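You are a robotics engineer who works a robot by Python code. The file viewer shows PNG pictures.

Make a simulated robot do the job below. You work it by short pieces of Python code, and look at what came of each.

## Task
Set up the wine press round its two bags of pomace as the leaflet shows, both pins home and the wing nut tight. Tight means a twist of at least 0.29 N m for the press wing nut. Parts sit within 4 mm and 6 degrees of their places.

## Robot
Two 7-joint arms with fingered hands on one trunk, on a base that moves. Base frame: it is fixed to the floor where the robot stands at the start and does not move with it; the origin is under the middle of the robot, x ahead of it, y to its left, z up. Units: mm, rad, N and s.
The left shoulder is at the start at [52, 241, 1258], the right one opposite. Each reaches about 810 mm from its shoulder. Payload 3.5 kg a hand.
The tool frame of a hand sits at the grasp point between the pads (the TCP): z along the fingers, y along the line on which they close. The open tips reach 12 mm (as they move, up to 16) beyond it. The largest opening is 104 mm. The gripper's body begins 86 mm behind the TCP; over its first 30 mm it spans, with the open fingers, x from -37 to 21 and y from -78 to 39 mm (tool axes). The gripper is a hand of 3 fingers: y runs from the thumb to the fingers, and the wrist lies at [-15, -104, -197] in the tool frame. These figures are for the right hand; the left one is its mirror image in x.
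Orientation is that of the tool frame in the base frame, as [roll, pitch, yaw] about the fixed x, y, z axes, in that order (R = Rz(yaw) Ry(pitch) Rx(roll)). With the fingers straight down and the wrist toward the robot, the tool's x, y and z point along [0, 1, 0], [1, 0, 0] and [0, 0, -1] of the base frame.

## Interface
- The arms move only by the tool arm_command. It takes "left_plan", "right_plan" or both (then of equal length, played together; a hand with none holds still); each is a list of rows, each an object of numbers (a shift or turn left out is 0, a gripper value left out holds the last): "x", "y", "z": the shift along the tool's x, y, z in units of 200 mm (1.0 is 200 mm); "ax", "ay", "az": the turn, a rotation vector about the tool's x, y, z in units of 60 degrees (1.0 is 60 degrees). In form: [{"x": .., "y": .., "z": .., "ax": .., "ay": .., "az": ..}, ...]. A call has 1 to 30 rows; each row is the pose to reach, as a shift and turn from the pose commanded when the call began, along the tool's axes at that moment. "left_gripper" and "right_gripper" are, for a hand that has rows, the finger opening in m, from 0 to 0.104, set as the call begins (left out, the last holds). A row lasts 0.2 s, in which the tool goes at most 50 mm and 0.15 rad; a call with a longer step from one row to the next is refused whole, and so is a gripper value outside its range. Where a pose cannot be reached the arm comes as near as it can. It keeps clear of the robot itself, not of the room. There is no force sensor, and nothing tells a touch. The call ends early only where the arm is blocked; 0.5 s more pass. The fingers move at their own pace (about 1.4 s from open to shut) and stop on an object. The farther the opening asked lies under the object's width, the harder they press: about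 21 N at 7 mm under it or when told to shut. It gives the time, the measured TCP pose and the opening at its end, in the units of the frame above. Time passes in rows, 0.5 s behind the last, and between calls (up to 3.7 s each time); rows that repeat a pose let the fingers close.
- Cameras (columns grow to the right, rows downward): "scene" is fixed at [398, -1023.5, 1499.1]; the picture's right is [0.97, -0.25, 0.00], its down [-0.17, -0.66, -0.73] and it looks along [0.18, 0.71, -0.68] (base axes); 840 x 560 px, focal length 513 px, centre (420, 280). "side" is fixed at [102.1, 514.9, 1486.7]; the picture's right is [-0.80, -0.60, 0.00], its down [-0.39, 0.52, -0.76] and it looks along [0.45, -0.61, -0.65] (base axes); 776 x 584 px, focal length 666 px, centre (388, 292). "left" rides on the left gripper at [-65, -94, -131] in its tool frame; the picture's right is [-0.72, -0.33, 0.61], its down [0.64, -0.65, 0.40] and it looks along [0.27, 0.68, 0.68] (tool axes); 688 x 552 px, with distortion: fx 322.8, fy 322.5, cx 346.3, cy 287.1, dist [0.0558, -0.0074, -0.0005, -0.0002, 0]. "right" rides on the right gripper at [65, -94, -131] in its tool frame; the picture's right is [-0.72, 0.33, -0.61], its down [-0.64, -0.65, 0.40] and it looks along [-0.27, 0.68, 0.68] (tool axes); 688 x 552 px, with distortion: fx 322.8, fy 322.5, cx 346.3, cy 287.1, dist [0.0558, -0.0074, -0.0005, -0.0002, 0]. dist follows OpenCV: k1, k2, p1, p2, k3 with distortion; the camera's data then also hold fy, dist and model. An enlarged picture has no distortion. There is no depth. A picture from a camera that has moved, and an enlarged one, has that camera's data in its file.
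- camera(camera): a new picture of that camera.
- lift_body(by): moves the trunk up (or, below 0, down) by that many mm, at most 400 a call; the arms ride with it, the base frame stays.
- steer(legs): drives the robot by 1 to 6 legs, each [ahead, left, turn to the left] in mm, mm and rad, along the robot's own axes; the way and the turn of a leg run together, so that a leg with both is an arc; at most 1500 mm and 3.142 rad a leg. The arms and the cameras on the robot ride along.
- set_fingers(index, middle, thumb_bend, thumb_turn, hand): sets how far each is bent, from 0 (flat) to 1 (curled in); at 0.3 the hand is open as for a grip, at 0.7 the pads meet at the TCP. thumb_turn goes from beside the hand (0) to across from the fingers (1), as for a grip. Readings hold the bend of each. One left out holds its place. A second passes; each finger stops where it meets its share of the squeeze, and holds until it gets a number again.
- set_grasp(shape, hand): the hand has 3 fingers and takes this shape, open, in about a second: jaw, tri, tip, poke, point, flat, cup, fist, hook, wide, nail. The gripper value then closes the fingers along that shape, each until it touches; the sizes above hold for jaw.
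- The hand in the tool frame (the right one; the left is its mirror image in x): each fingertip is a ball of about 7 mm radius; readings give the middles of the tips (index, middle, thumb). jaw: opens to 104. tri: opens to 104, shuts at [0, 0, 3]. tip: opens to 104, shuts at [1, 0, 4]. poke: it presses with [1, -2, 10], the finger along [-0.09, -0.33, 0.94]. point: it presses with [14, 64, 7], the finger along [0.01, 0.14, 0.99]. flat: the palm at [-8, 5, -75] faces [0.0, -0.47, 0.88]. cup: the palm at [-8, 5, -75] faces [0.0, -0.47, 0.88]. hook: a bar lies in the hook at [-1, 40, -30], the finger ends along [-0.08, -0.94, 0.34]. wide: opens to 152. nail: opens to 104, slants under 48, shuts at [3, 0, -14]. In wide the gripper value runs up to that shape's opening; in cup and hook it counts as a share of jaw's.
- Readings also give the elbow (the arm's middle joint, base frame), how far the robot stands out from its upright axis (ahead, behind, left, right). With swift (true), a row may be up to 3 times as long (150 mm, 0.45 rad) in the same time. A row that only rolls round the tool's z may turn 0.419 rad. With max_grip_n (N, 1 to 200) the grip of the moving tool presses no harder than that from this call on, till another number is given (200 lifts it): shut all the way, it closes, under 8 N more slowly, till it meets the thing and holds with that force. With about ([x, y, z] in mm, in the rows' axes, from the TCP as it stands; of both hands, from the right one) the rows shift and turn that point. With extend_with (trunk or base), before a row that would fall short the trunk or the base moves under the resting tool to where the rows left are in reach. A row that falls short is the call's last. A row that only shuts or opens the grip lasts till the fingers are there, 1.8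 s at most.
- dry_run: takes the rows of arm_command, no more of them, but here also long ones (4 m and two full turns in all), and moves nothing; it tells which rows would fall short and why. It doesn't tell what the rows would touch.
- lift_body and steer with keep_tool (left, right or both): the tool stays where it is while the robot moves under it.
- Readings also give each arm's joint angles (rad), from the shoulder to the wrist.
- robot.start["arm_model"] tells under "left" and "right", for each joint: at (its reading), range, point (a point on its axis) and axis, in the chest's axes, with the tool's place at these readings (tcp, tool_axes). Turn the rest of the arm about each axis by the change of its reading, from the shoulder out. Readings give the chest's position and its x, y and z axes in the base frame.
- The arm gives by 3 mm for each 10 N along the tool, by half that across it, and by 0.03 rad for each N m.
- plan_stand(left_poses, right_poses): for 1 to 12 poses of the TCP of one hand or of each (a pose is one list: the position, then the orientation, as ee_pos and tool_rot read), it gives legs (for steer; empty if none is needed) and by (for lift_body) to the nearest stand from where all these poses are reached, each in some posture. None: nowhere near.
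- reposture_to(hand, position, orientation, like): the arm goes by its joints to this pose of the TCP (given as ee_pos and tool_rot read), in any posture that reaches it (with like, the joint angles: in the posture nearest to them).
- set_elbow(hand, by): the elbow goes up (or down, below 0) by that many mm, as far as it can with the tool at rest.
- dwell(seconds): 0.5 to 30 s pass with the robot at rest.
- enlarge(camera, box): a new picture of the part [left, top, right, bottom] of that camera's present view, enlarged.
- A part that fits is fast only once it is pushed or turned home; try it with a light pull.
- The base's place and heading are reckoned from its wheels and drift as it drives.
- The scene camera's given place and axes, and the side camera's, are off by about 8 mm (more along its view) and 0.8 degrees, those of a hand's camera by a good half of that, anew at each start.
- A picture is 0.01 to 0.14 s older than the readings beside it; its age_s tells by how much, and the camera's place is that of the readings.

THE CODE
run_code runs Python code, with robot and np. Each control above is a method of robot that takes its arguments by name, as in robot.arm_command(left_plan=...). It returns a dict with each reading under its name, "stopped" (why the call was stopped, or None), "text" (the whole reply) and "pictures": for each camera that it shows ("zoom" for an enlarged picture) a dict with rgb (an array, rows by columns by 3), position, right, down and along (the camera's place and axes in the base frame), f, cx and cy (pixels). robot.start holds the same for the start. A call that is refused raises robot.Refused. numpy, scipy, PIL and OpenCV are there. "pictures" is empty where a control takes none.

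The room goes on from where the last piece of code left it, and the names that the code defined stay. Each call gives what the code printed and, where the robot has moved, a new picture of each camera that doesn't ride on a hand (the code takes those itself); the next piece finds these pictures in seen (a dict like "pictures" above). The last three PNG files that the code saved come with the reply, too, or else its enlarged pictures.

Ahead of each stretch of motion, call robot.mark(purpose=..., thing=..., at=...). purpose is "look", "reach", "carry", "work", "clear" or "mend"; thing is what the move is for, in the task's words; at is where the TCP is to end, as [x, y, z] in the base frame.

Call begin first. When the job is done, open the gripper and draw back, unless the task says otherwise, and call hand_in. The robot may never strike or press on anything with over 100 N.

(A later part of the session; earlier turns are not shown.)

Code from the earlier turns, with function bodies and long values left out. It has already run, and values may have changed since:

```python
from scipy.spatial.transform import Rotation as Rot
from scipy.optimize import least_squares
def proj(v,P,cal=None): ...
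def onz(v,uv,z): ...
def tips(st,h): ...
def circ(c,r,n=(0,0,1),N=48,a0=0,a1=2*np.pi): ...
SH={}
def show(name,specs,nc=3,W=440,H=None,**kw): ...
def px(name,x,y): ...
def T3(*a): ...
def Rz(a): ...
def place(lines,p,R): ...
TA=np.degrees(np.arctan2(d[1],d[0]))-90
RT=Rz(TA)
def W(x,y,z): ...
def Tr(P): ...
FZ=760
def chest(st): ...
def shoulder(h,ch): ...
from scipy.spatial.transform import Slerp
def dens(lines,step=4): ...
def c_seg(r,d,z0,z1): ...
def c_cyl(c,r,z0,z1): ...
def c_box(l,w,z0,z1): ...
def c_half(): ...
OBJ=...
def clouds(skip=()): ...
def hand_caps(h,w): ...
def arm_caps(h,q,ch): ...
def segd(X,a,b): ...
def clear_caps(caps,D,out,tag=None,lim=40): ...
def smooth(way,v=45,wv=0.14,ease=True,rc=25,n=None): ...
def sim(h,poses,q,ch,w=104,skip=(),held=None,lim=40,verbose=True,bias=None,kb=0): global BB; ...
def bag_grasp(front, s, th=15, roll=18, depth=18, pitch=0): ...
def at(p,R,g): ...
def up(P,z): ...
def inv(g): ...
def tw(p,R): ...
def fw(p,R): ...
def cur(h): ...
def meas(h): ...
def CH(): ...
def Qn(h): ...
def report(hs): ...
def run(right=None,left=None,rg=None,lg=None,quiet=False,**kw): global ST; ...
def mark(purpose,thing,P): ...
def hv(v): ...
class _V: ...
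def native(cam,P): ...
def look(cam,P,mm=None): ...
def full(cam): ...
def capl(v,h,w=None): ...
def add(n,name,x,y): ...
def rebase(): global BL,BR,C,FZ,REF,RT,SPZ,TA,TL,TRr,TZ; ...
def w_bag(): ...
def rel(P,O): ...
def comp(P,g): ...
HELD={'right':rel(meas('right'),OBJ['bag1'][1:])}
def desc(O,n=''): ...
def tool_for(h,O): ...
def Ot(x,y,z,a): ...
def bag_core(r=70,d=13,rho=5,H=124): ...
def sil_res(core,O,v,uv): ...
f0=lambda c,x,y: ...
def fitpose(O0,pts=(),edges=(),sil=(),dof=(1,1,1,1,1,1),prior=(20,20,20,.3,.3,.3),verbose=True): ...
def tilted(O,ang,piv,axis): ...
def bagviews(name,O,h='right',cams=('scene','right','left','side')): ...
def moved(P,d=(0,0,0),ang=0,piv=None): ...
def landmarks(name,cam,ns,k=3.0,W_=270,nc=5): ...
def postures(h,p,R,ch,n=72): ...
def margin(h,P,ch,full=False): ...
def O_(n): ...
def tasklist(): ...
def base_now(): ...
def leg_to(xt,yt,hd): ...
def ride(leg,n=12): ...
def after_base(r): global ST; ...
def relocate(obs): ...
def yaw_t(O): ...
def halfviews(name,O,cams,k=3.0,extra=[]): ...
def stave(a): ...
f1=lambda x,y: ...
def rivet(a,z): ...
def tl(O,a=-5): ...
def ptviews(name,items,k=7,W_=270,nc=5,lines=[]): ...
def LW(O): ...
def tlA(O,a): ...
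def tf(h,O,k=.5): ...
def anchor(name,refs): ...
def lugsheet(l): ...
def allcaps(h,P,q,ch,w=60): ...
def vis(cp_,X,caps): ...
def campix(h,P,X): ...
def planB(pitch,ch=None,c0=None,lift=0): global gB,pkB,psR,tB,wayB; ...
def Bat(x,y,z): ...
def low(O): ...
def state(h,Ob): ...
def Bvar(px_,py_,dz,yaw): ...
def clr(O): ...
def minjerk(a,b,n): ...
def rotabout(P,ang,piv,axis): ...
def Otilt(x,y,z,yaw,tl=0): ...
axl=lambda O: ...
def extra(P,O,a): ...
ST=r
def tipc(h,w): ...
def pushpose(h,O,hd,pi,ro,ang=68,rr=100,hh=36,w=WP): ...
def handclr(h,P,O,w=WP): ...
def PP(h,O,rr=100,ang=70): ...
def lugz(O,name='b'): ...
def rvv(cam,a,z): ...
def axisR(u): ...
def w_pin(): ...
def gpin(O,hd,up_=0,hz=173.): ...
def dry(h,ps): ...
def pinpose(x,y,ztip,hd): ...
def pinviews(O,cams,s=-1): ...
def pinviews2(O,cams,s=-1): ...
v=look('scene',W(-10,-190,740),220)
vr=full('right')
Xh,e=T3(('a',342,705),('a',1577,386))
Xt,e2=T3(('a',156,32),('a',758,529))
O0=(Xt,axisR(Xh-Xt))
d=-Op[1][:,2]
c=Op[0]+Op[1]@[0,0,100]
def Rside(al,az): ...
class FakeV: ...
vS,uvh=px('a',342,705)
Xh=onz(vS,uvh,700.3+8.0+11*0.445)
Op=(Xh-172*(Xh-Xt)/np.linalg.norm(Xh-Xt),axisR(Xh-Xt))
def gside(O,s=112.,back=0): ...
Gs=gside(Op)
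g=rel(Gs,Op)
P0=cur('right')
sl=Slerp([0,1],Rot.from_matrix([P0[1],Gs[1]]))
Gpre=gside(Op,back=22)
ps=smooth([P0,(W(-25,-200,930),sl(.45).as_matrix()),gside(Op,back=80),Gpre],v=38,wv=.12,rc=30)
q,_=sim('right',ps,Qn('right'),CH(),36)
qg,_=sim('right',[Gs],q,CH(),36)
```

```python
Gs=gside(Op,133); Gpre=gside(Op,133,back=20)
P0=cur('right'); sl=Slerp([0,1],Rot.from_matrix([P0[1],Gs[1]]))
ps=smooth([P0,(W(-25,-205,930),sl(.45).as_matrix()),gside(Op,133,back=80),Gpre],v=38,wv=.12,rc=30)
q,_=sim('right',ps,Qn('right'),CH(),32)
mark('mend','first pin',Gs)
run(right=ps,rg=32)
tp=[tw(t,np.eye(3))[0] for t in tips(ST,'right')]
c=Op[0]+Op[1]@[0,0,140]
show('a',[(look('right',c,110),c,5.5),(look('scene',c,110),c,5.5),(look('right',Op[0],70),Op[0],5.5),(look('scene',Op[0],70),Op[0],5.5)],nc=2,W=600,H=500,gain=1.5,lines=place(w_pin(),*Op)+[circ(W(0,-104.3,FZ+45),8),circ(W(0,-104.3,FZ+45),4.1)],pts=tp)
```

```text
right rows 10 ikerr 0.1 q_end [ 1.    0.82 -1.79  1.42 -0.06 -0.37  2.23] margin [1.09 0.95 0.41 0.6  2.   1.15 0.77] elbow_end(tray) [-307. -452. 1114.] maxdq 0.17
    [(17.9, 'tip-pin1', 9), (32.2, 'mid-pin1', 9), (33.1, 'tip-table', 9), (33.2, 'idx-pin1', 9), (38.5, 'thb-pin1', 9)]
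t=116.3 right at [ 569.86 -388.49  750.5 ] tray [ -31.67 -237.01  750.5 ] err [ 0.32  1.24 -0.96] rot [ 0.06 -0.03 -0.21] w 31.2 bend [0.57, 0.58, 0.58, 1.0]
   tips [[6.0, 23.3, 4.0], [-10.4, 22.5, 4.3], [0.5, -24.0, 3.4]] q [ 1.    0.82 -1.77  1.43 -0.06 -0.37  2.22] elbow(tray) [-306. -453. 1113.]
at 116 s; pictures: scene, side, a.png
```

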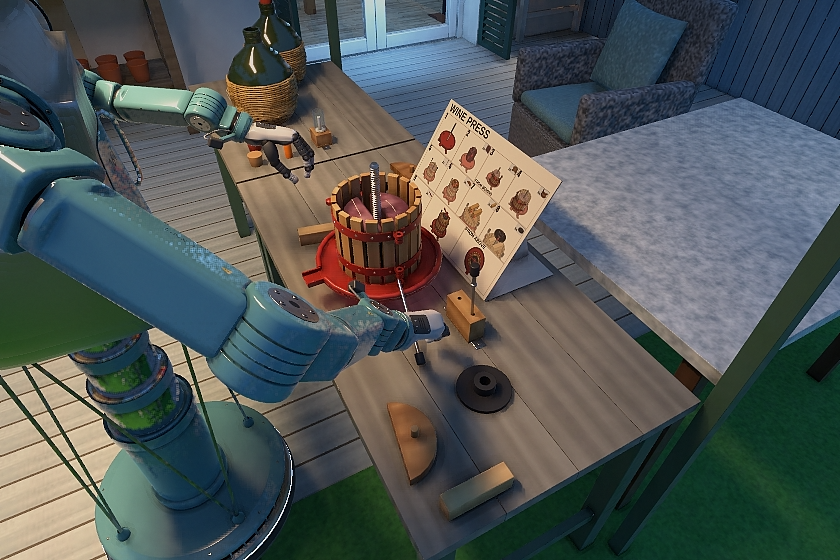

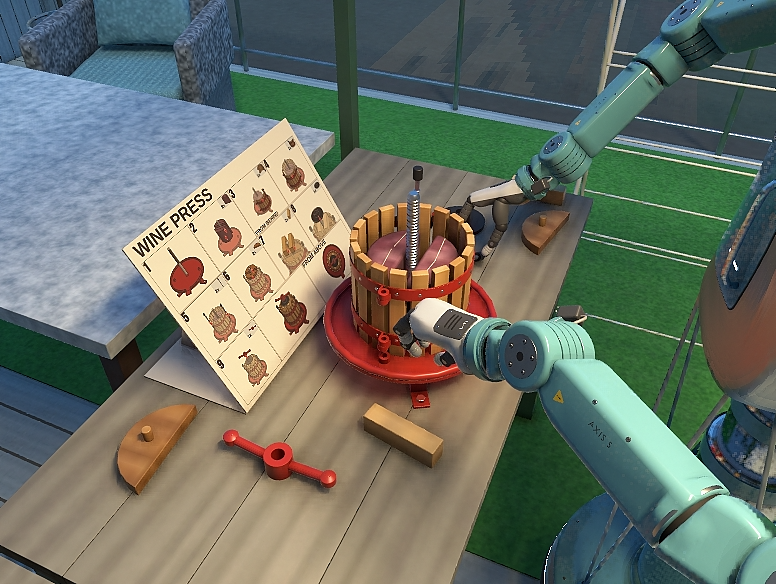

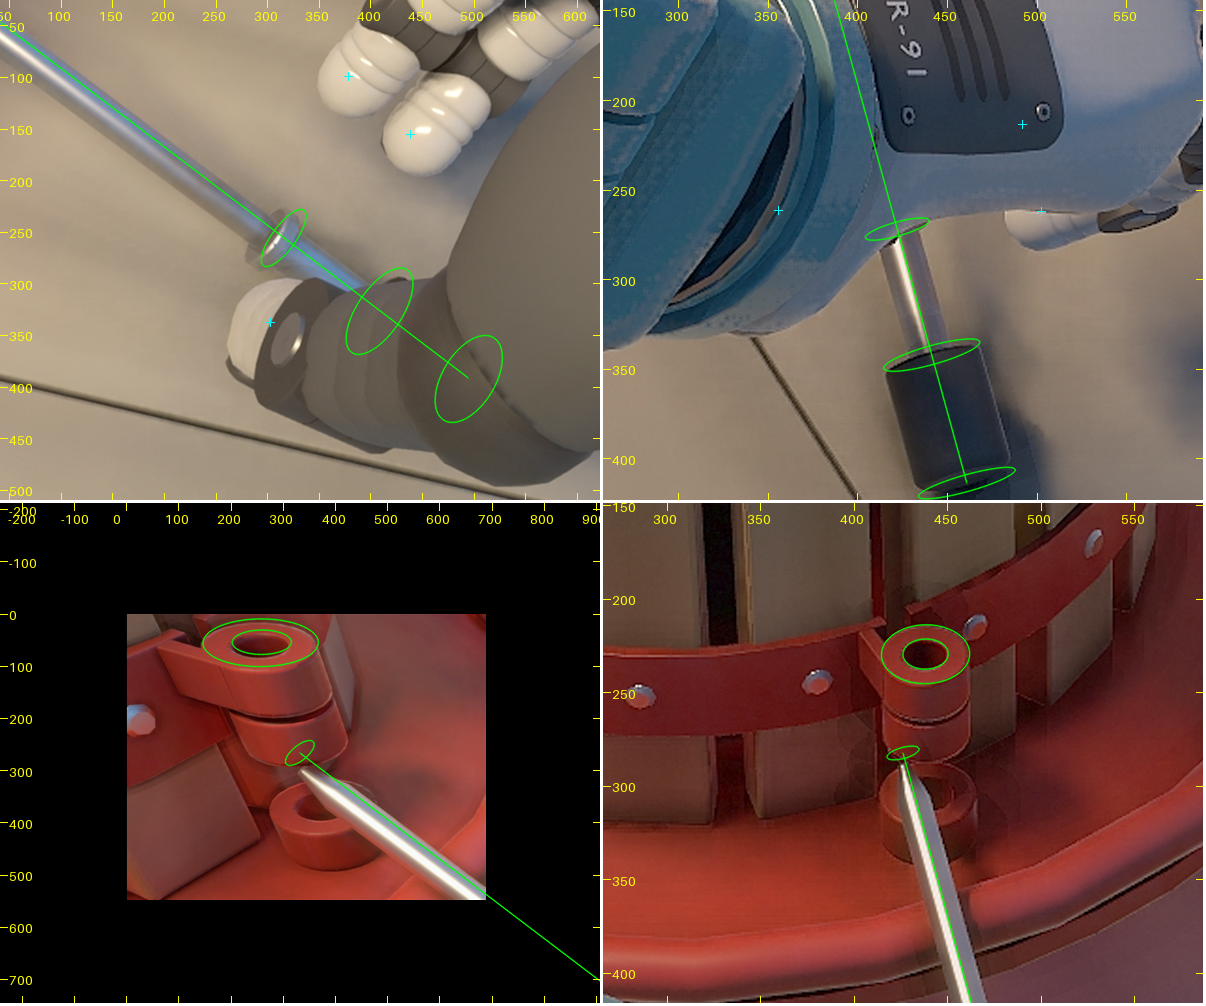

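```python
anchor('a',[(W(0,-104.3,FZ+45),263,644)])
ax_=[[0,0,0],[0,0,184]]
Op2=fitpose(Op,pts=[([0,0,0.5],*px('a',303,771)),([0,0,0.5],*px('a',903,765)),([0,0,134.5],*px('a',273,238)),([0,0,172],*px('a',948,417))],edges=[(ax_,*px('a',20,52)),(ax_,*px('a',200,183)),(ax_,*px('a',330,277)),(ax_,*px('a',915,295)),(ax_,*px('a',958,960))],dof=(1,1,1,1,1,1))
Op=(Op2[0],axisR(Op2[1][:,2])); print([ (s,Tr(Op[0]+Op[1]@[0,0,s]).round(1)) for s in (0,134,172,184)])
Gs2=gside(Op,133); print('shift in tool',Gs[1].T@(Gs2[0]-Gs[0]))
print([ (Op[1].T@(t-Op[0])).round(1) for t in tp])
```

```text
anchor right [0.04 0.13 0.25] [ 0.03 -0.02  0.  ] [-0. -0.]
fit res [ 0.   0.2 -0.  -0.1 -0.1 -0.5 -0.1  0.3  0.5  0.2 -0.2 -0.3 -0.2] sd [0.17 0.28 0.31] [ 0.64 15.47  7.46]
 tray pos [  -7.23 -108.72  785.32] above floor 24.9 yaw -9.98 up axis (deg, tray x,y) [ -9.86 -51.01]
[(0, array([  -7.2, -108.7,  785.3])), (134, array([ -30.3, -228. ,  728.8])), (172, array([ -36.8, -261.9,  712.8])), (184, array([ -38.9, -272.5,  707.7]))]
shift in tool [0.21 0.03 1.59]
[array([ 23. ,  20.5, 127. ]), array([ 22.2,  19.7, 143.4]), array([-24.3,  19.3, 132.5])]
at 116 s; pictures: none, as the robot has not moved
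```

```python
OBJ['pin1']=(OBJ['pin1'][0],*Op)
Gs=(Gs2[0]+[0,0,0.4],Gs2[1])
run(right=minjerk(cur('right'),Gs,3),rg=22,quiet=True)
run(right=[Gs]*3,rg=4)
tp=[tw(t,np.eye(3))[0] for t in tips(ST,'right')]; print([ (Op[1].T@(t-Op[0])).round(1) for t in tp])
c=Op[0]+Op[1]@[0,0,140]
show('a',[(look('right',c,110),c,5.5),(look('scene',c,110),c,5.5),(look('right',Op[0],70),Op[0],5.5),(look('scene',Op[0],70),Op[0],5.5)],nc=2,W=600,H=500,gain=1.5,lines=place(w_pin(),*Op)+[circ(W(0,-104.3,FZ+45),8),circ(W(0,-104.3,FZ+45),4.1)],pts=tp)
```

```text
t=119.2 right at [ 569.58 -381.69  734.3 ] tray [ -30.42 -230.32  734.3 ] err [ 0.38 -1.78  1.66] rot [ 0.22 -0.18  0.01] w 7.1 bend [0.7, 0.68, 0.67, 1.0]
   tips [[5.4, 6.9, 3.2], [-11.0, 9.3, 2.8], [1.3, -9.7, 2.1]] q [ 0.96  0.76 -1.76  1.36 -0.08 -0.38  2.21] elbow(tray) [-303. -438. 1100.]
[array([  7.1,   3. , 128.3]), array([  9.5,   3.4, 144.7]), array([ -9.5,   3.5, 132.5])]
at 119 s; pictures: scene, side, a.png
```

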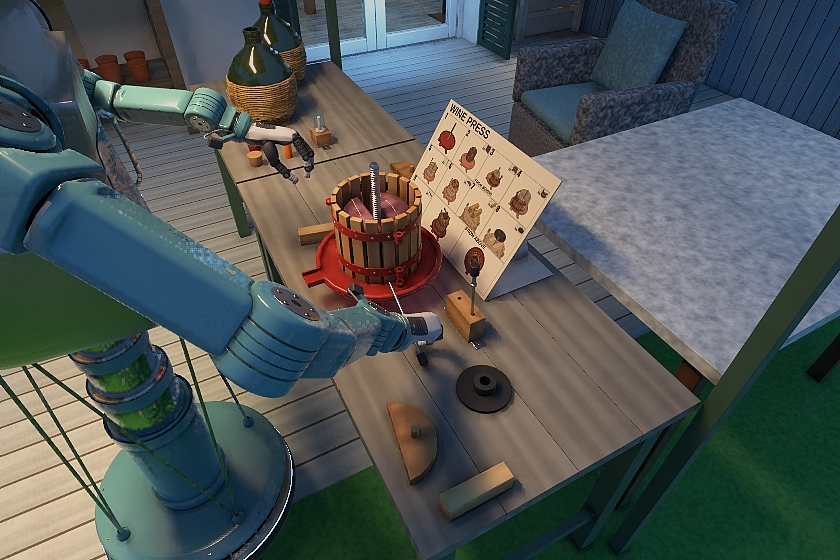

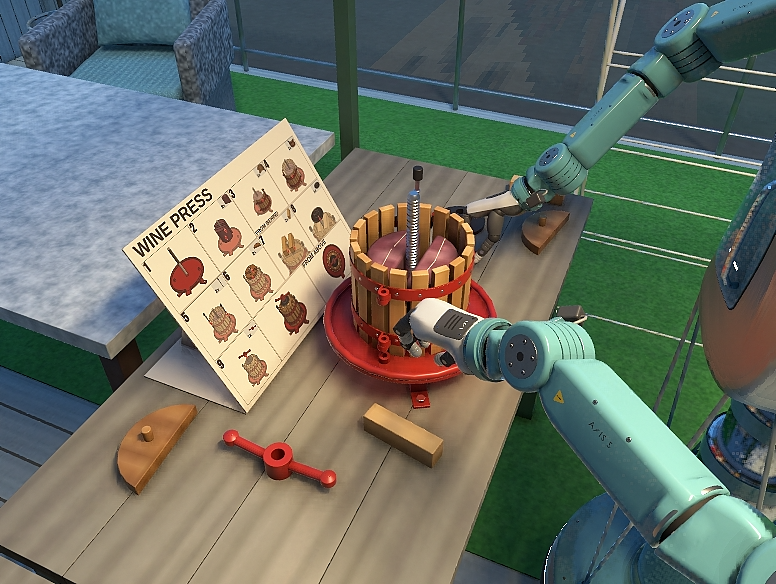

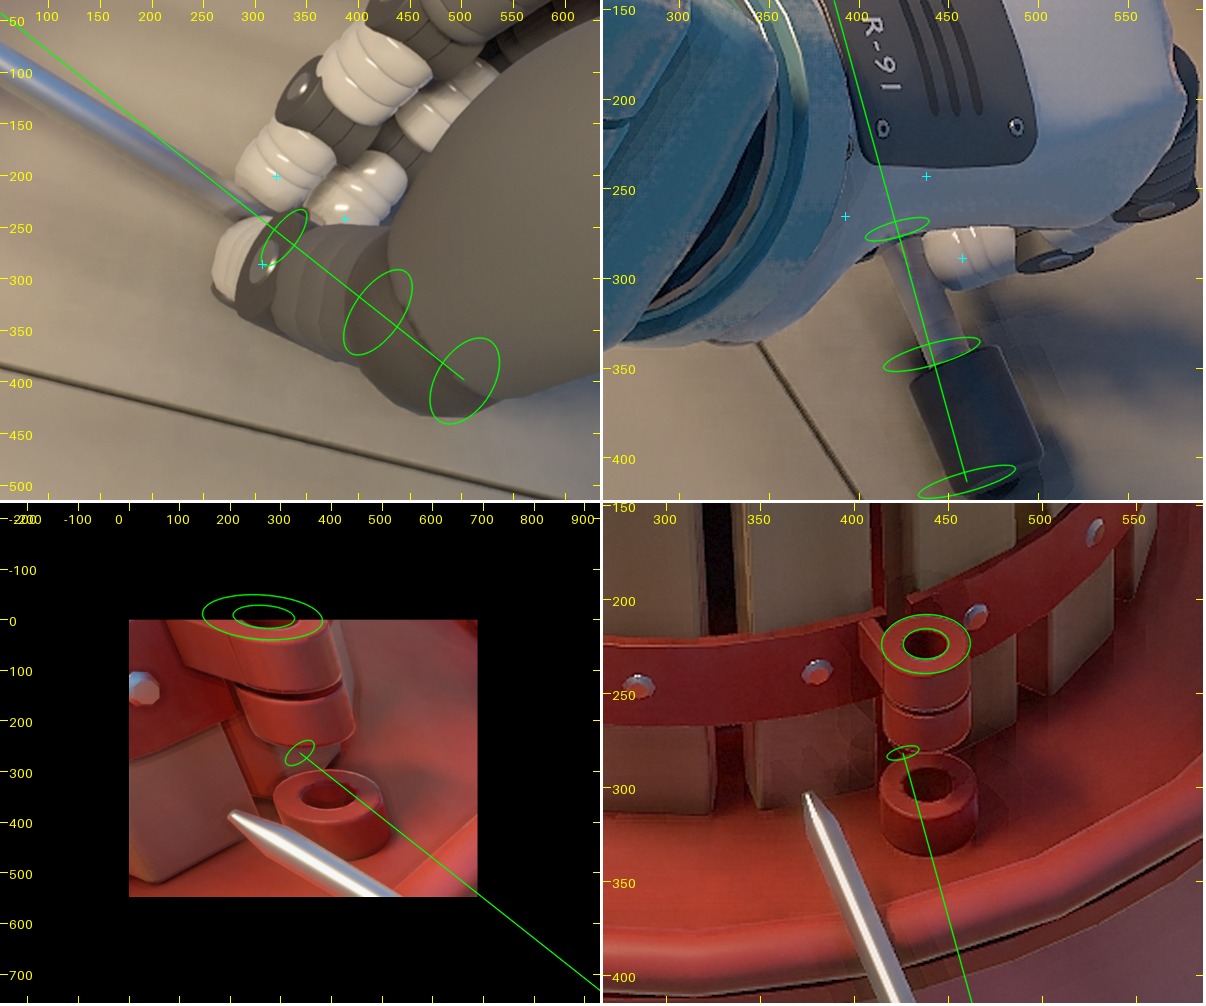

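```python
Op2=fitpose(Op,pts=[([0,0,0.5],*px('a',231,815)),([0,0,0.5],*px('a',807,794)),([0,0,172],*px('a',976,415))],edges=[(ax_,*px('a',20,68)),(ax_,*px('a',200,184)),(ax_,*px('a',920,285)),(ax_,*px('a',884,960)),(ax_,*px('a',350,882))],dof=(1,1,1,1,1,1))
Op=(Op2[0],axisR(Op2[1][:,2])); print([ (s,Tr(Op[0]+Op[1]@[0,0,s]).round(1)) for s in (0,134,172,184)])
Pm=meas('right'); g=rel(Pm,Op); print('axis in tool',[ (g[0]+g[1]@[0,0,s]).round(1) for s in (0,127,134.5,144,172)], ST['right_fingertips'])
```

```text
fit res [-0.1 -0.2  0.8 -0.1  0.   0.3 -0.3  1.3 -0.1 -0.2 -0.5] sd [0.31 0.69 0.77] [ 1.69 15.8   6.98]
 tray pos [ -26.11 -109.41  784.46] above floor 24.0 yaw -3.57 up axis (deg, tray x,y) [ -2.89 -52.9 ]
[(0, array([ -26.1, -109.4,  784.5])), (134, array([ -32.9, -233.1,  733.4])), (172, array([ -34.8, -268.2,  719. ])), (184, array([ -35.4, -279.3,  714.4]))]
axis in tool [array([129.5, -18.5,   5.3]), array([ 3.7, -2.8, -0.3]), array([-3.8, -1.8, -0.6]), array([-13.2,  -0.6,  -1. ]), array([-41. ,   2.8,  -2.3])] [[5.4, 6.9, 3.2], [-11.0, 9.3, 2.8], [1.3, -9.7, 2.1]]
at 119 s; pictures: none, as the robot has not moved
```

```python
c=Op[0]+Op[1]@[0,0,70]; Hc=Op[0]+Op[1]@[0,0,172]
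show('b',[(look('right',c,150),c,4.5),(look('side',Hc,70),Hc,7),(look('scene',Hc,70),Hc,7),(look('right',Gs[0],50),Gs[0],11)],nc=2,W=690,H=480,gain=1.5,lines=place(w_pin(),*Op),pts=tp)
```

```text
at 119 s; pictures: b.png
```

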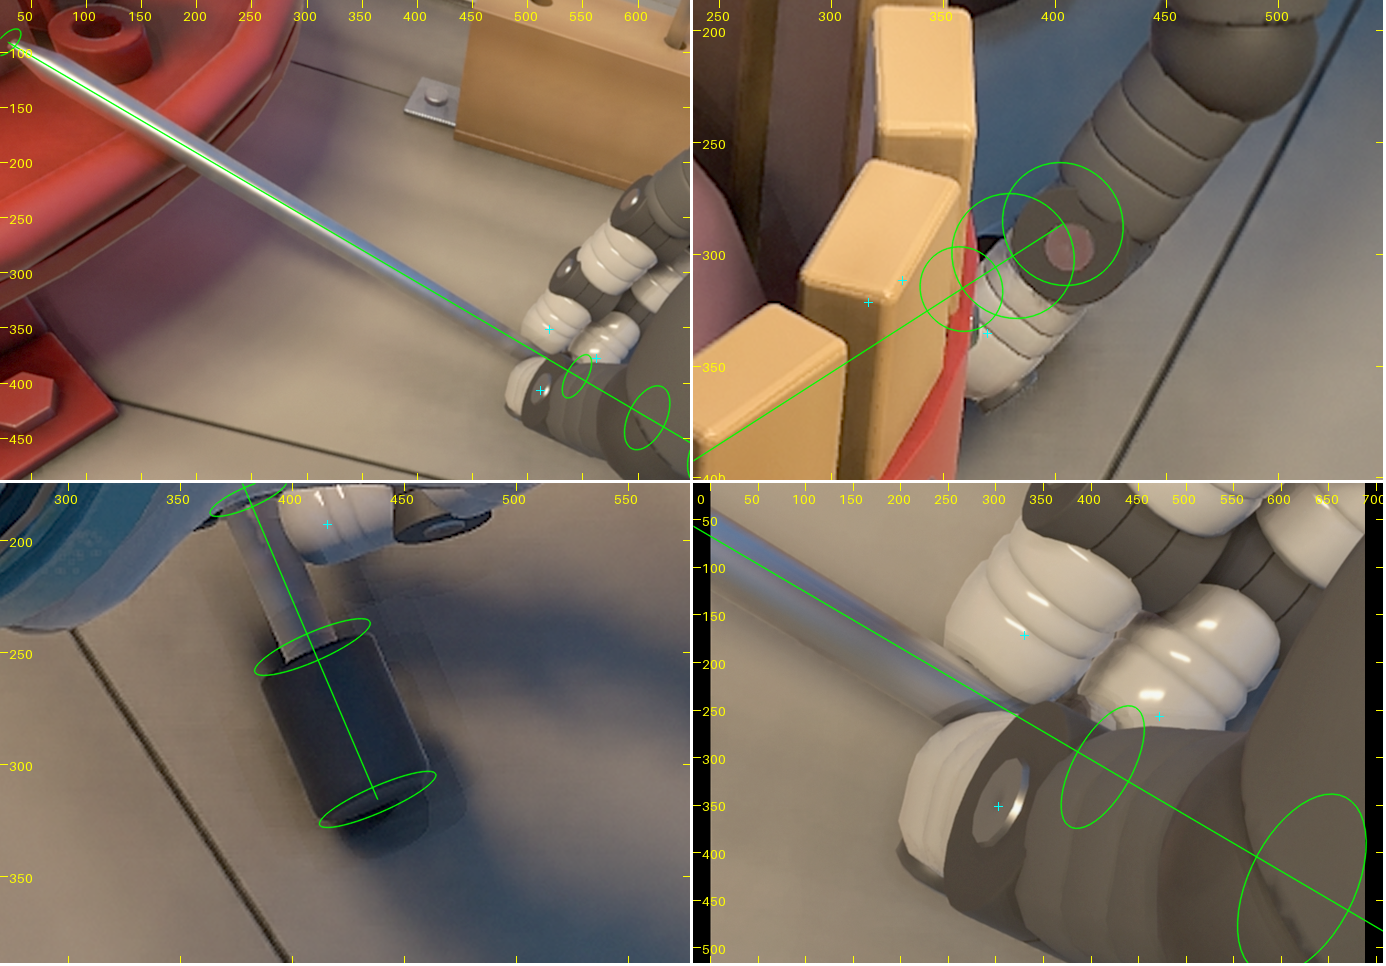

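```python
class VZ:  # fake view that ties a point's height
    pass
def fit_pin(O0,pts,edges,zc=None):
    def mk(x):
        u=O0[1]@np.array([x[3],x[4],1.]); return (O0[0]+x[:3],axisR(u))
    def res(x):
        p,R=mk(x); r=[]
        for s,v,uv in pts:
            X=p+R[:,2]*s; r+=list((proj(v,X)-uv)*np.linalg.norm(X-v.p0)/v.f)
        for v,uv in edges:
            X=p+np.outer(np.linspace(0,184,24),R[:,2]); q=proj(v,X); i=min(np.argmin(((q-uv)**2).sum(1)),22); d=q[i+1]-q[i]; e=uv-q[i]
            r.append((d[0]*e[1]-d[1]*e[0])/np.linalg.norm(d)*np.linalg.norm(X[i]-v.p0)/v.f)
        if zc: r.append(2*((p+R[:,2]*zc[0])[2]-zc[1]))
        return np.r_[np.array(r)/.3,x/[10,10,10,.2,.2]]
    so=least_squares(res,np.zeros(5),loss='soft_l1',f_scale=2,x_scale=[1,1,1,.01,.01]); O=mk(so.x)
    print('res',(so.fun[:-5]*.3).round(1),'sd',np.sqrt(np.diag(np.linalg.inv(so.jac.T@so.jac)))[:3]); print('tip',Tr(O[0]),'head',Tr(O[0]+O[1][:,2]*172),'tilt',np.degrees(RT.T@O[1][:,2])[:2]); return O
Op=fit_pin(Op,[(0.5,*px('a',231,815)),(0.5,*px('a',807,794)),(172,*px('b',345,733))],[px('b',260,186),px('b',480,325),px('b',760,578),px('b',920,676),px('b',288,590),px('a',884,960)],zc=(172,712.8))
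g=rel(Pm,Op); print('axis in tool',[ (g[0]+g[1]@[0,0,s]).round(1) for s in (0,127,134.5,144,172)], ST['right_fingertips'])
```

```text
res [ 0.  -0.4  0.7 -0.   0.6  0.1 -1.4  0.  -0.2 -0.1 -0.  -0.3  0.1] sd [0.35 0.6  0.62]
tip [ -26.66 -110.2   785.3 ] head [ -32.76 -266.08  712.84] tilt [ -2.03 -51.92]
axis in tool [array([129.1, -18.9,   4.2]), array([ 3.3, -1.7,  4.3]), array([-4.2, -0.7,  4.3]), array([-13.6,   0.6,   4.3]), array([-41.3,   4.4,   4.3])] [[5.4, 6.9, 3.2], [-11.0, 9.3, 2.8], [1.3, -9.7, 2.1]]
at 119 s; pictures: none, as the robot has not moved
```

```python
OBJ['pin1']=(OBJ['pin1'][0],*Op); HELD['right']=rel(meas('right'),Op)
def pinposeR(x,y,ztip,R0):
    g=HELD['right']; u=g[1][:,2]; R=Rot.align_vectors([[0,0,1.]],[R0@u])[0].as_matrix()@R0
    return (W(x,y,ztip)-R@g[0],R)
RS=Rside(90,10); P0=cur('right')
Pf=pinposeR(0,-106,928,RS); sl2=Slerp([0,1],Rot.from_matrix([P0[1],Pf[1]]))
Pl_=(P0[0]+RT@[-2,-14,45],P0[1])
p1=smooth([P0,(P0[0]+RT@[0,-6,10],P0[1]),Pl_],v=16,rc=6)
q,_=sim('right',p1,Qn('right'),CH(),6,held=('pin1',*HELD['right']))
way=[Pl_,(W(-40,-240,905),sl2(.28).as_matrix()),(W(-25,-185,1055),sl2(.85).as_matrix()),Pf]
p2=smooth(way,v=38,wv=.135,rc=25)
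qq,_=sim('right',p2,q,CH(),6,held=('pin1',*HELD['right']))
for zt in (815,810,807): sim('right',[pinposeR(0,-104.3,zt,RS)],qq,CH(),6,skip=('pin1',))
dry('right',p1+p2)
mark('mend','first pin',Pf)
run(right=p1)
O=comp(meas('right'),HELD['right']); tp=[tw(t,np.eye(3))[0] for t in tips(ST,'right')]
c=O[0]+O[1]@[0,0,70]; Hc=O[0]+O[1]@[0,0,172]
show('b',[(look('right',c,150),c,4.5),(look('scene',O[0],70),O[0],7),(look('scene',Hc,70),Hc,7),(look('right',meas('right')[0],50),meas('right')[0],11)],nc=2,W=690,H=480,gain=1.5,lines=place(w_pin(),*O),pts=tp)
```

```text
right rows 5 ikerr 0.1 q_end [ 1.1   0.87 -1.85  1.53  0.05 -0.43  2.15] margin [1.87 1.17 0.72 0.98 2.81 1.57 0.8 ] elbow_end(tray) [-304. -463. 1135.] maxdq 0.05
    [(3.8, 'pin1-tray', 0), (16.7, 'pin1-halfA', 0), (18.1, 'pin1-halfB', 0), (22.8, 'tip-table', 0), (23.8, 'pin1-sock', 0), (32.5, 'mid-table', 0)]
right rows 20 ikerr 0.0 q_end [ 1.44  0.88 -2.01  1.99 -1.26 -0.71  1.05] margin [1.53 1.28 0.56 0.36 1.6  1.09 0.88] elbow_end(tray) [-278. -466. 1198.] maxdq 0.11
    [(14.3, 'pin1-halfB', 19), (14.5, 'pin1-halfA', 19)]
right rows 1 ikerr 0.0 q_end [ 1.2   0.71 -2.05  1.65 -1.53 -0.87  1.25] margin [1.77 1.11 0.51 0.87 1.33 1.13 1.75] elbow_end(tray) [-269. -427. 1136.] maxdq 0.00
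    [(8.8, 'idx-halfB', 0), (12.2, 'tip-halfB', 0), (14.8, 'tip-halfA', 0), (19.4, 'idx-halfA', 0), (31.0, 'palm-halfB', 0), (32.1, 'mid-halfB', 0), (34.6, 'thb-halfB', 0), (36.5, 'mid-halfA', 0), (38.9, 'thb-halfA', 0)]
right rows 1 ikerr 0.0 q_end [ 1.19  0.7  -2.05  1.63 -1.54 -0.88  1.26] margin [1.78 1.1  0.51 0.89 1.32 1.13 1.74] elbow_end(tray) [-269. -425. 1133.] maxdq 0.00
    [(3.8, 'idx-halfB', 0), (7.2, 'tip-halfB', 0), (10.0, 'tip-halfA', 0), (16.1, 'idx-halfA', 0), (27.1, 'mid-halfB', 0), (29.2, 'palm-halfB', 0), (32.0, 'mid-halfA', 0), (32.4, 'thb-halfB', 0), (36.9, 'thb-halfA', 0)]
right rows 1 ikerr 0.0 q_end [ 1.19  0.69 -2.06  1.62 -1.54 -0.89  1.27] margin [1.78 1.1  0.51 0.9  1.32 1.12 1.73] elbow_end(tray) [-269. -424. 1132.] maxdq 0.00
    [(0.9, 'idx-halfB', 0), (4.3, 'tip-halfB', 0), (7.3, 'tip-halfA', 0), (14.4, 'idx-halfA', 0), (24.1, 'mid-halfB', 0), (28.3, 'palm-halfB', 0), (29.3, 'mid-halfA', 0), (31.3, 'thb-halfB', 0), (35.9, 'thb-halfA', 0)]
every row is in reach
right fingertips at the last pose, as now bent (base frame): [[567.0, -242.0, 1054.0], [566.0, -242.0, 1070.0], [572.0, -258.0, 1056.0]]
t=120.5 right at [ 570.24 -394.99  777.3 ] tray [ -32.74 -243.43  777.3 ] err [-0.13 -0.99 -0.34] rot [ 0.22 -0.18  0.01] w 7.2 bend [0.7, 0.68, 0.67, 1.0]
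   tips [[5.4, 7.5, 3.5], [-11.0, 9.3, 2.8], [-0.3, -9.4, 2.0]] q [ 1.1   0.87 -1.86  1.53  0.02 -0.43  2.18] elbow(tray) [-304. -464. 1136.]
at 121 s; pictures: scene, side, b.png
```

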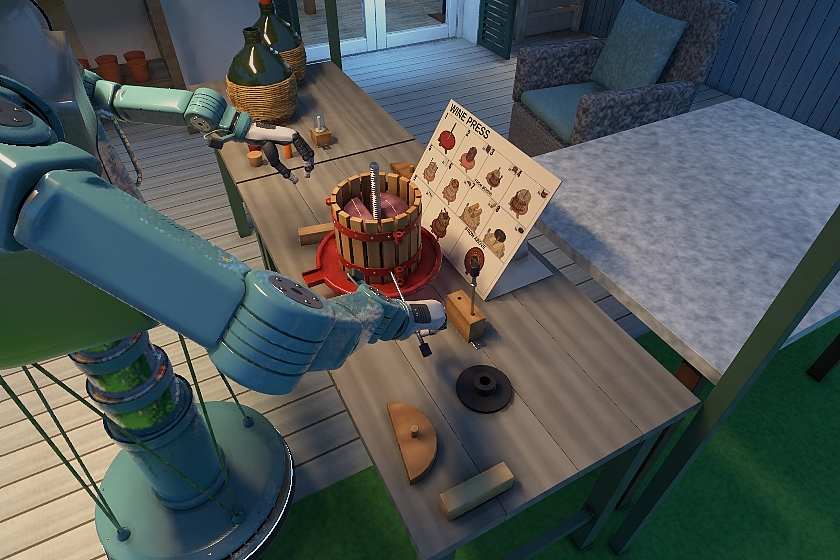

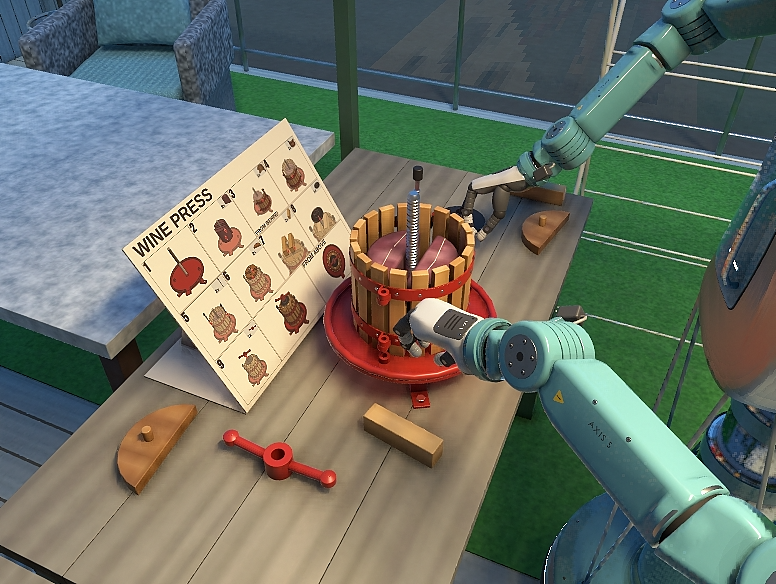

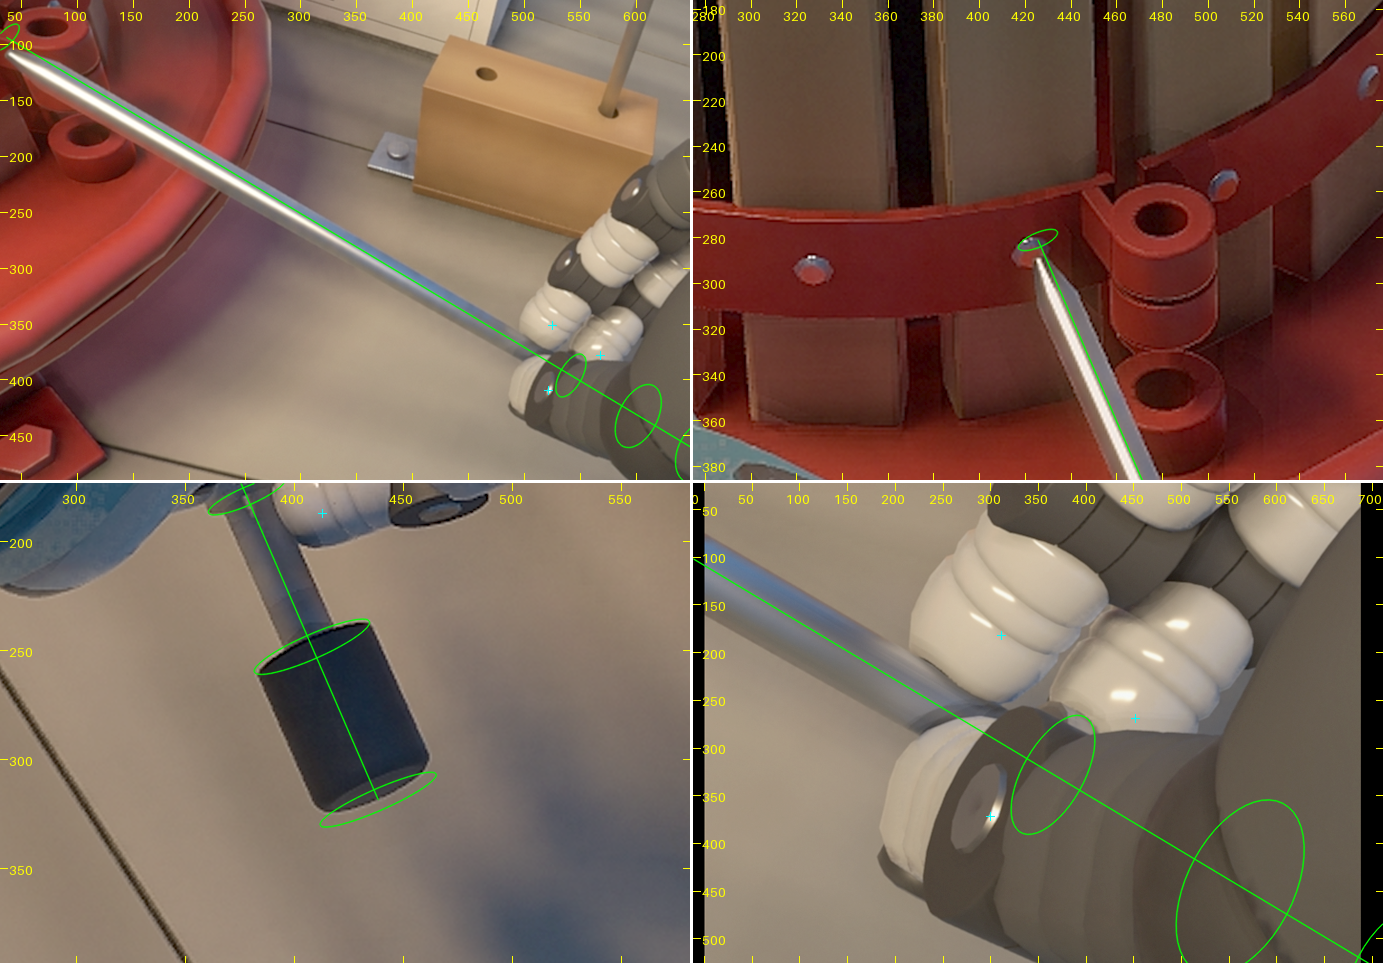

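```python
run(right=p2)
O=comp(meas('right'),HELD['right'])
pinviews(O,['scene','side','right'])
```

```text
t=125.0 right at [ 567.6  -256.29 1058.2 ] tray [  -4.38 -107.63 1058.2 ] err [ 0.53 -2.03 -0.27] rot [ 0.02  0.04 -0.06] w 5.3 bend [0.7, 0.69, 0.68, 1.0]
   tips [[5.6, 6.2, 4.3], [-10.8, 9.2, 3.3], [0.4, -9.8, 3.5]] q [ 1.46  0.88 -2.03  1.99 -1.26 -0.72  1.05] elbow(tray) [-276. -465. 1202.]
at 125 s; pictures: scene, side, a.png
```

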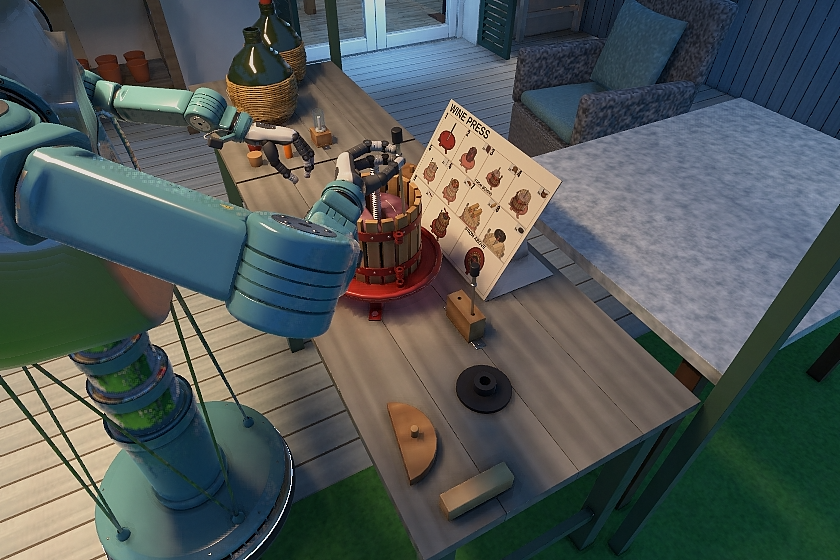

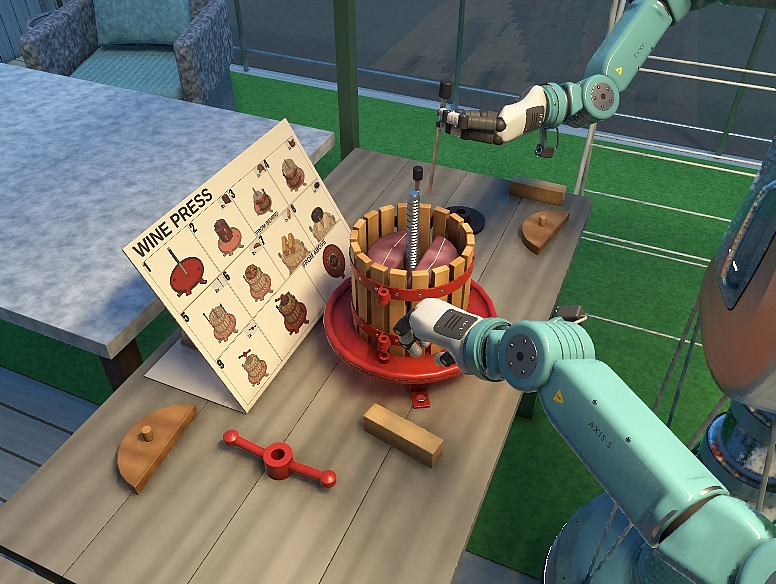

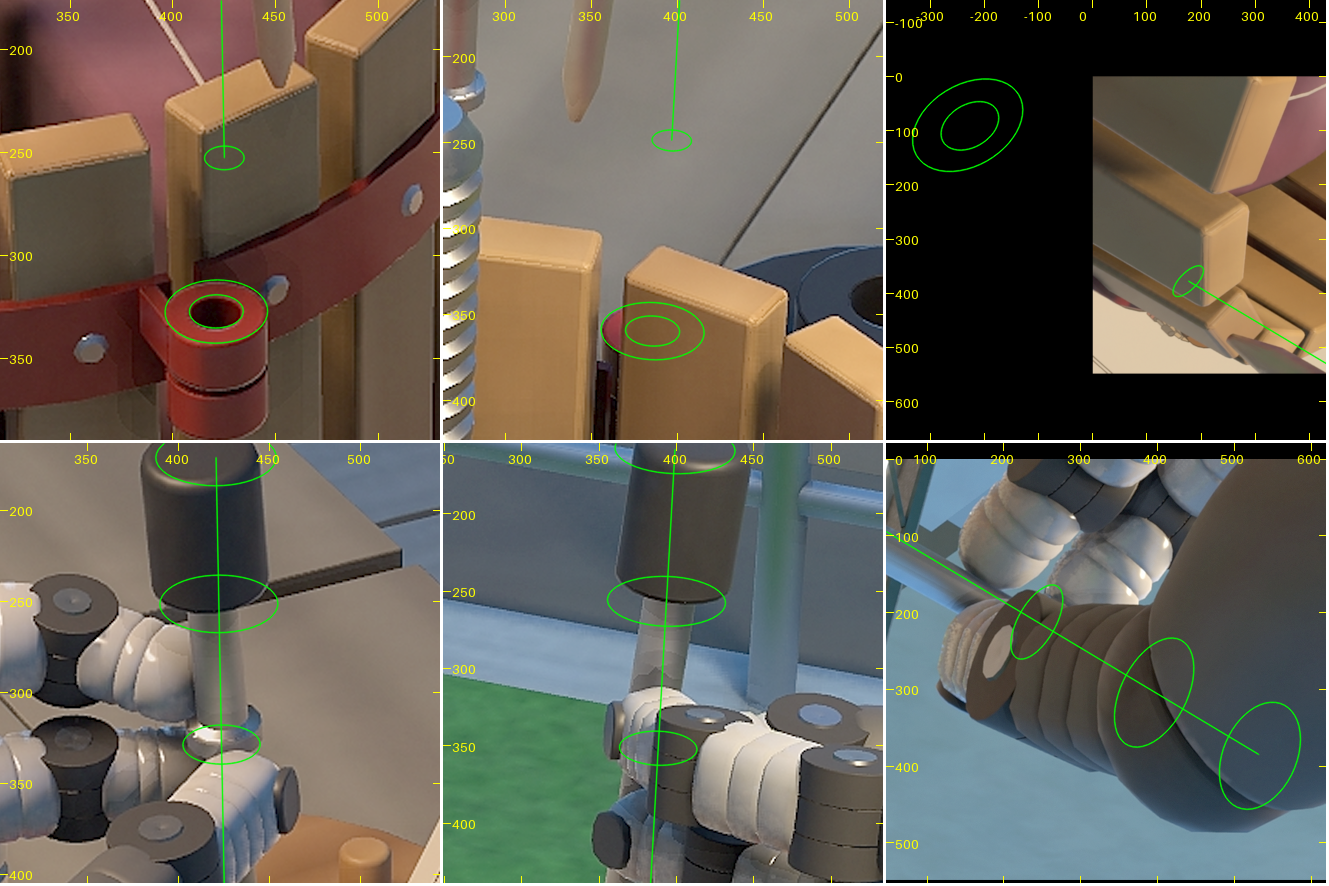

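```python
Op=fit_pin(O,[(0.3,*px('a',279,86)),(0.3,*px('a',576,121)),(0.3,*px('a',1227,340)),(134.5,*px('a',224,731))],[px('a',274,20),px('a',588,20),px('a',1300,369),px('a',206,520),px('a',680,520),px('a',216,660),px('a',660,660),px('a',900,562)])
g=rel(meas('right'),Op); print('axis in tool',[ (g[0]+g[1]@[0,0,s]).round(1) for s in (0,127,134.5,144,172)], ST['right_fingertips'])
```

```text
res [ 0.7  0.7 -0.1 -0.2  0.6 -2.2  0.3 -0.1 -0.5 -0.5 -0.2 -0.  -0.4 -0.5  0.   2.2] sd [0.19 0.26 0.21]
tip [  13.45 -101.65  931.34] head [  -1.87 -108.44 1102.52] tilt [-5.1  -2.26]
axis in tool [array([126.1, -14.5,  18.6]), array([ 0.4, -0.2,  6.6]), array([-7. ,  0.6,  5.9]), array([-16.4,   1.7,   5. ]), array([-44.1,   4.8,   2.3])] [[5.6, 6.2, 4.3], [-10.8, 9.2, 3.3], [0.4, -9.8, 3.5]]
at 125 s; pictures: none, as the robot has not moved
```

```python
HELD['right']=rel(cur('right'),Op); RS=cur('right')[1]
Pa=pinposeR(0,-104.3,924,RS); Pb=pinposeR(0,-104.3,898.5,RS)
ps=smooth([cur('right'),Pa,Pb],v=12,wv=.04,rc=6); print(len(ps))
mark('mend','first pin',Pb)
run(right=ps)
O=comp(cur('right'),HELD['right'])
def tipviews(O,cams,L,k=11):
    col=O[0]+O[1]@[0,0,160]; ln=place(w_pin(),*O)+[circ(L,4.1),circ(L,8)]
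    c=(O[0]+L)/2
    sp=[(look(cam,c,45),c,k) for cam in cams]+[(look(cam,col,70),col,6.5) for cam in ('scene','side')]
    show('a',sp,nc=max(2,len(cams)),W=520 if len(cams)<3 else 450,H=440,gain=1.6,lines=ln)
tipviews(O,['scene','right'],W(0,-104.3,FZ+135))
```

```text
7
t=126.9 right at [ 564.41 -254.58 1026.5 ] tray [  -7.11 -105.25 1026.5 ] err [-0.13 -2.2  -0.27] rot [-0.01 -0.3  -0.22] w 5.3 bend [0.7, 0.69, 0.68, 1.0]
   tips [[5.6, 6.2, 4.3], [-10.8, 9.2, 3.3], [0.4, -9.8, 3.5]] q [ 1.43  0.86 -2.04  1.97 -1.19 -0.68  1.02] elbow(tray) [-273. -461. 1196.]
at 127 s; pictures: scene, side, a.png
```

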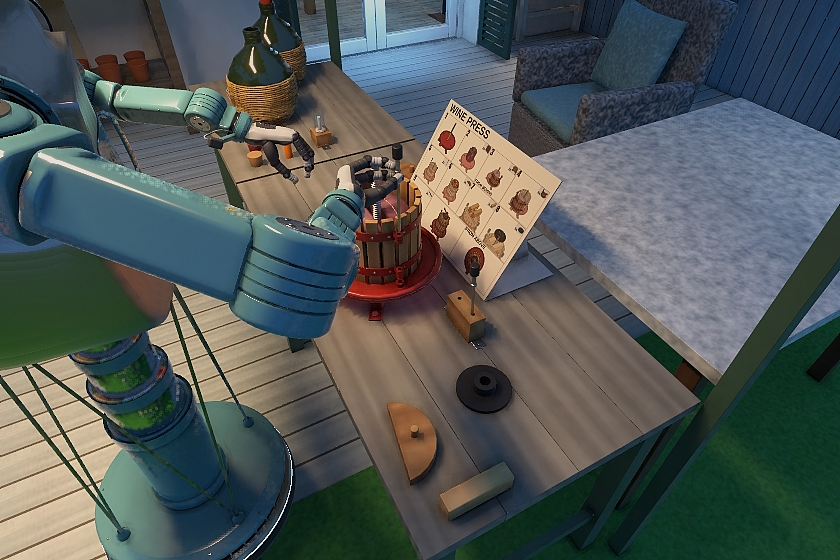

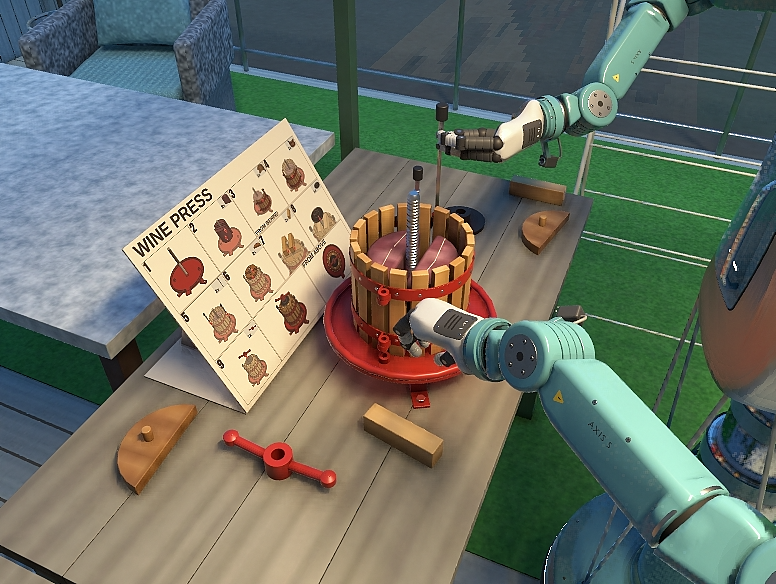

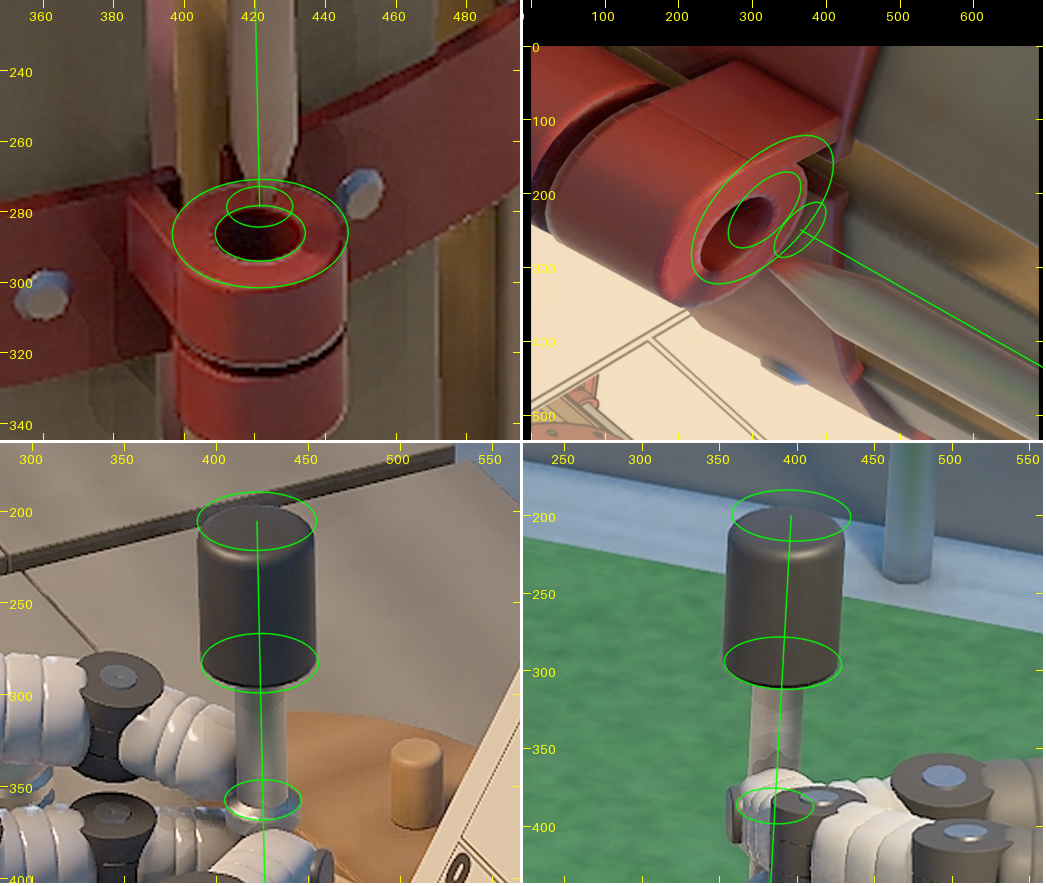

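```python
anchor('a',[(W(0,-104.3,FZ+135),737,235)])
Op=fit_pin(O,[(0.3,*px('a',266,203)),(0.3,*px('a',772,266)),(134.5,*px('a',262,808))],[px('a',263,60),px('a',1000,384),px('a',900,331),px('a',256,600),px('a',784,600),px('a',260,740),px('a',777,730)])
```

```text
anchor right [-1.75  1.5   0.24] [0.09 0.06 0.24] [ 0.1 -0.1]
res [ 0.1  0.   0.1 -0.5  0.  -0.2 -0.  -0.3 -0.1 -0.  -0.1 -0.  -0. ] sd [0.28 0.43 0.28]
tip [   0.74 -104.49  898.38] head [  -0.02 -103.59 1070.38] tilt [-0.25  0.3 ]
at 127 s; pictures: none, as the robot has not moved
```

```python
HELD['right']=rel(cur('right'),Op); RS=cur('right')[1]
def keepR(x,y,z): return (W(x,y,z)-RS@HELD['right'][0],RS)
ps=[keepR(0.1,-104.3,z) for z in (896,892,887,880,870,856,840,826,816,811)]
mark('work','first pin',ps[-1])
run(right=ps)
O=comp(cur('right'),HELD['right'])
tipviews(O,['scene','right'],W(0,-104.3,FZ+45))
```

```text
t=129.2 right at [ 564.51 -252.68  940.1 ] tray [  -6.59 -103.42  940.1 ] err [ 0.64 -0.34  0.71] rot [-0.01 -0.3  -0.22] w 4.3 bend [0.69, 0.69, 0.68, 1.0]
   tips [[5.5, 7.8, 4.0], [-10.4, 8.8, 4.1], [0.4, -9.8, 3.5]] q [ 1.25  0.72 -2.08  1.7  -1.42 -0.8   1.21] elbow(tray) [-268. -433. 1148.]
chest moved [-2.1  0.5  1.1]
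at 130 s; pictures: scene, side, a.png
```

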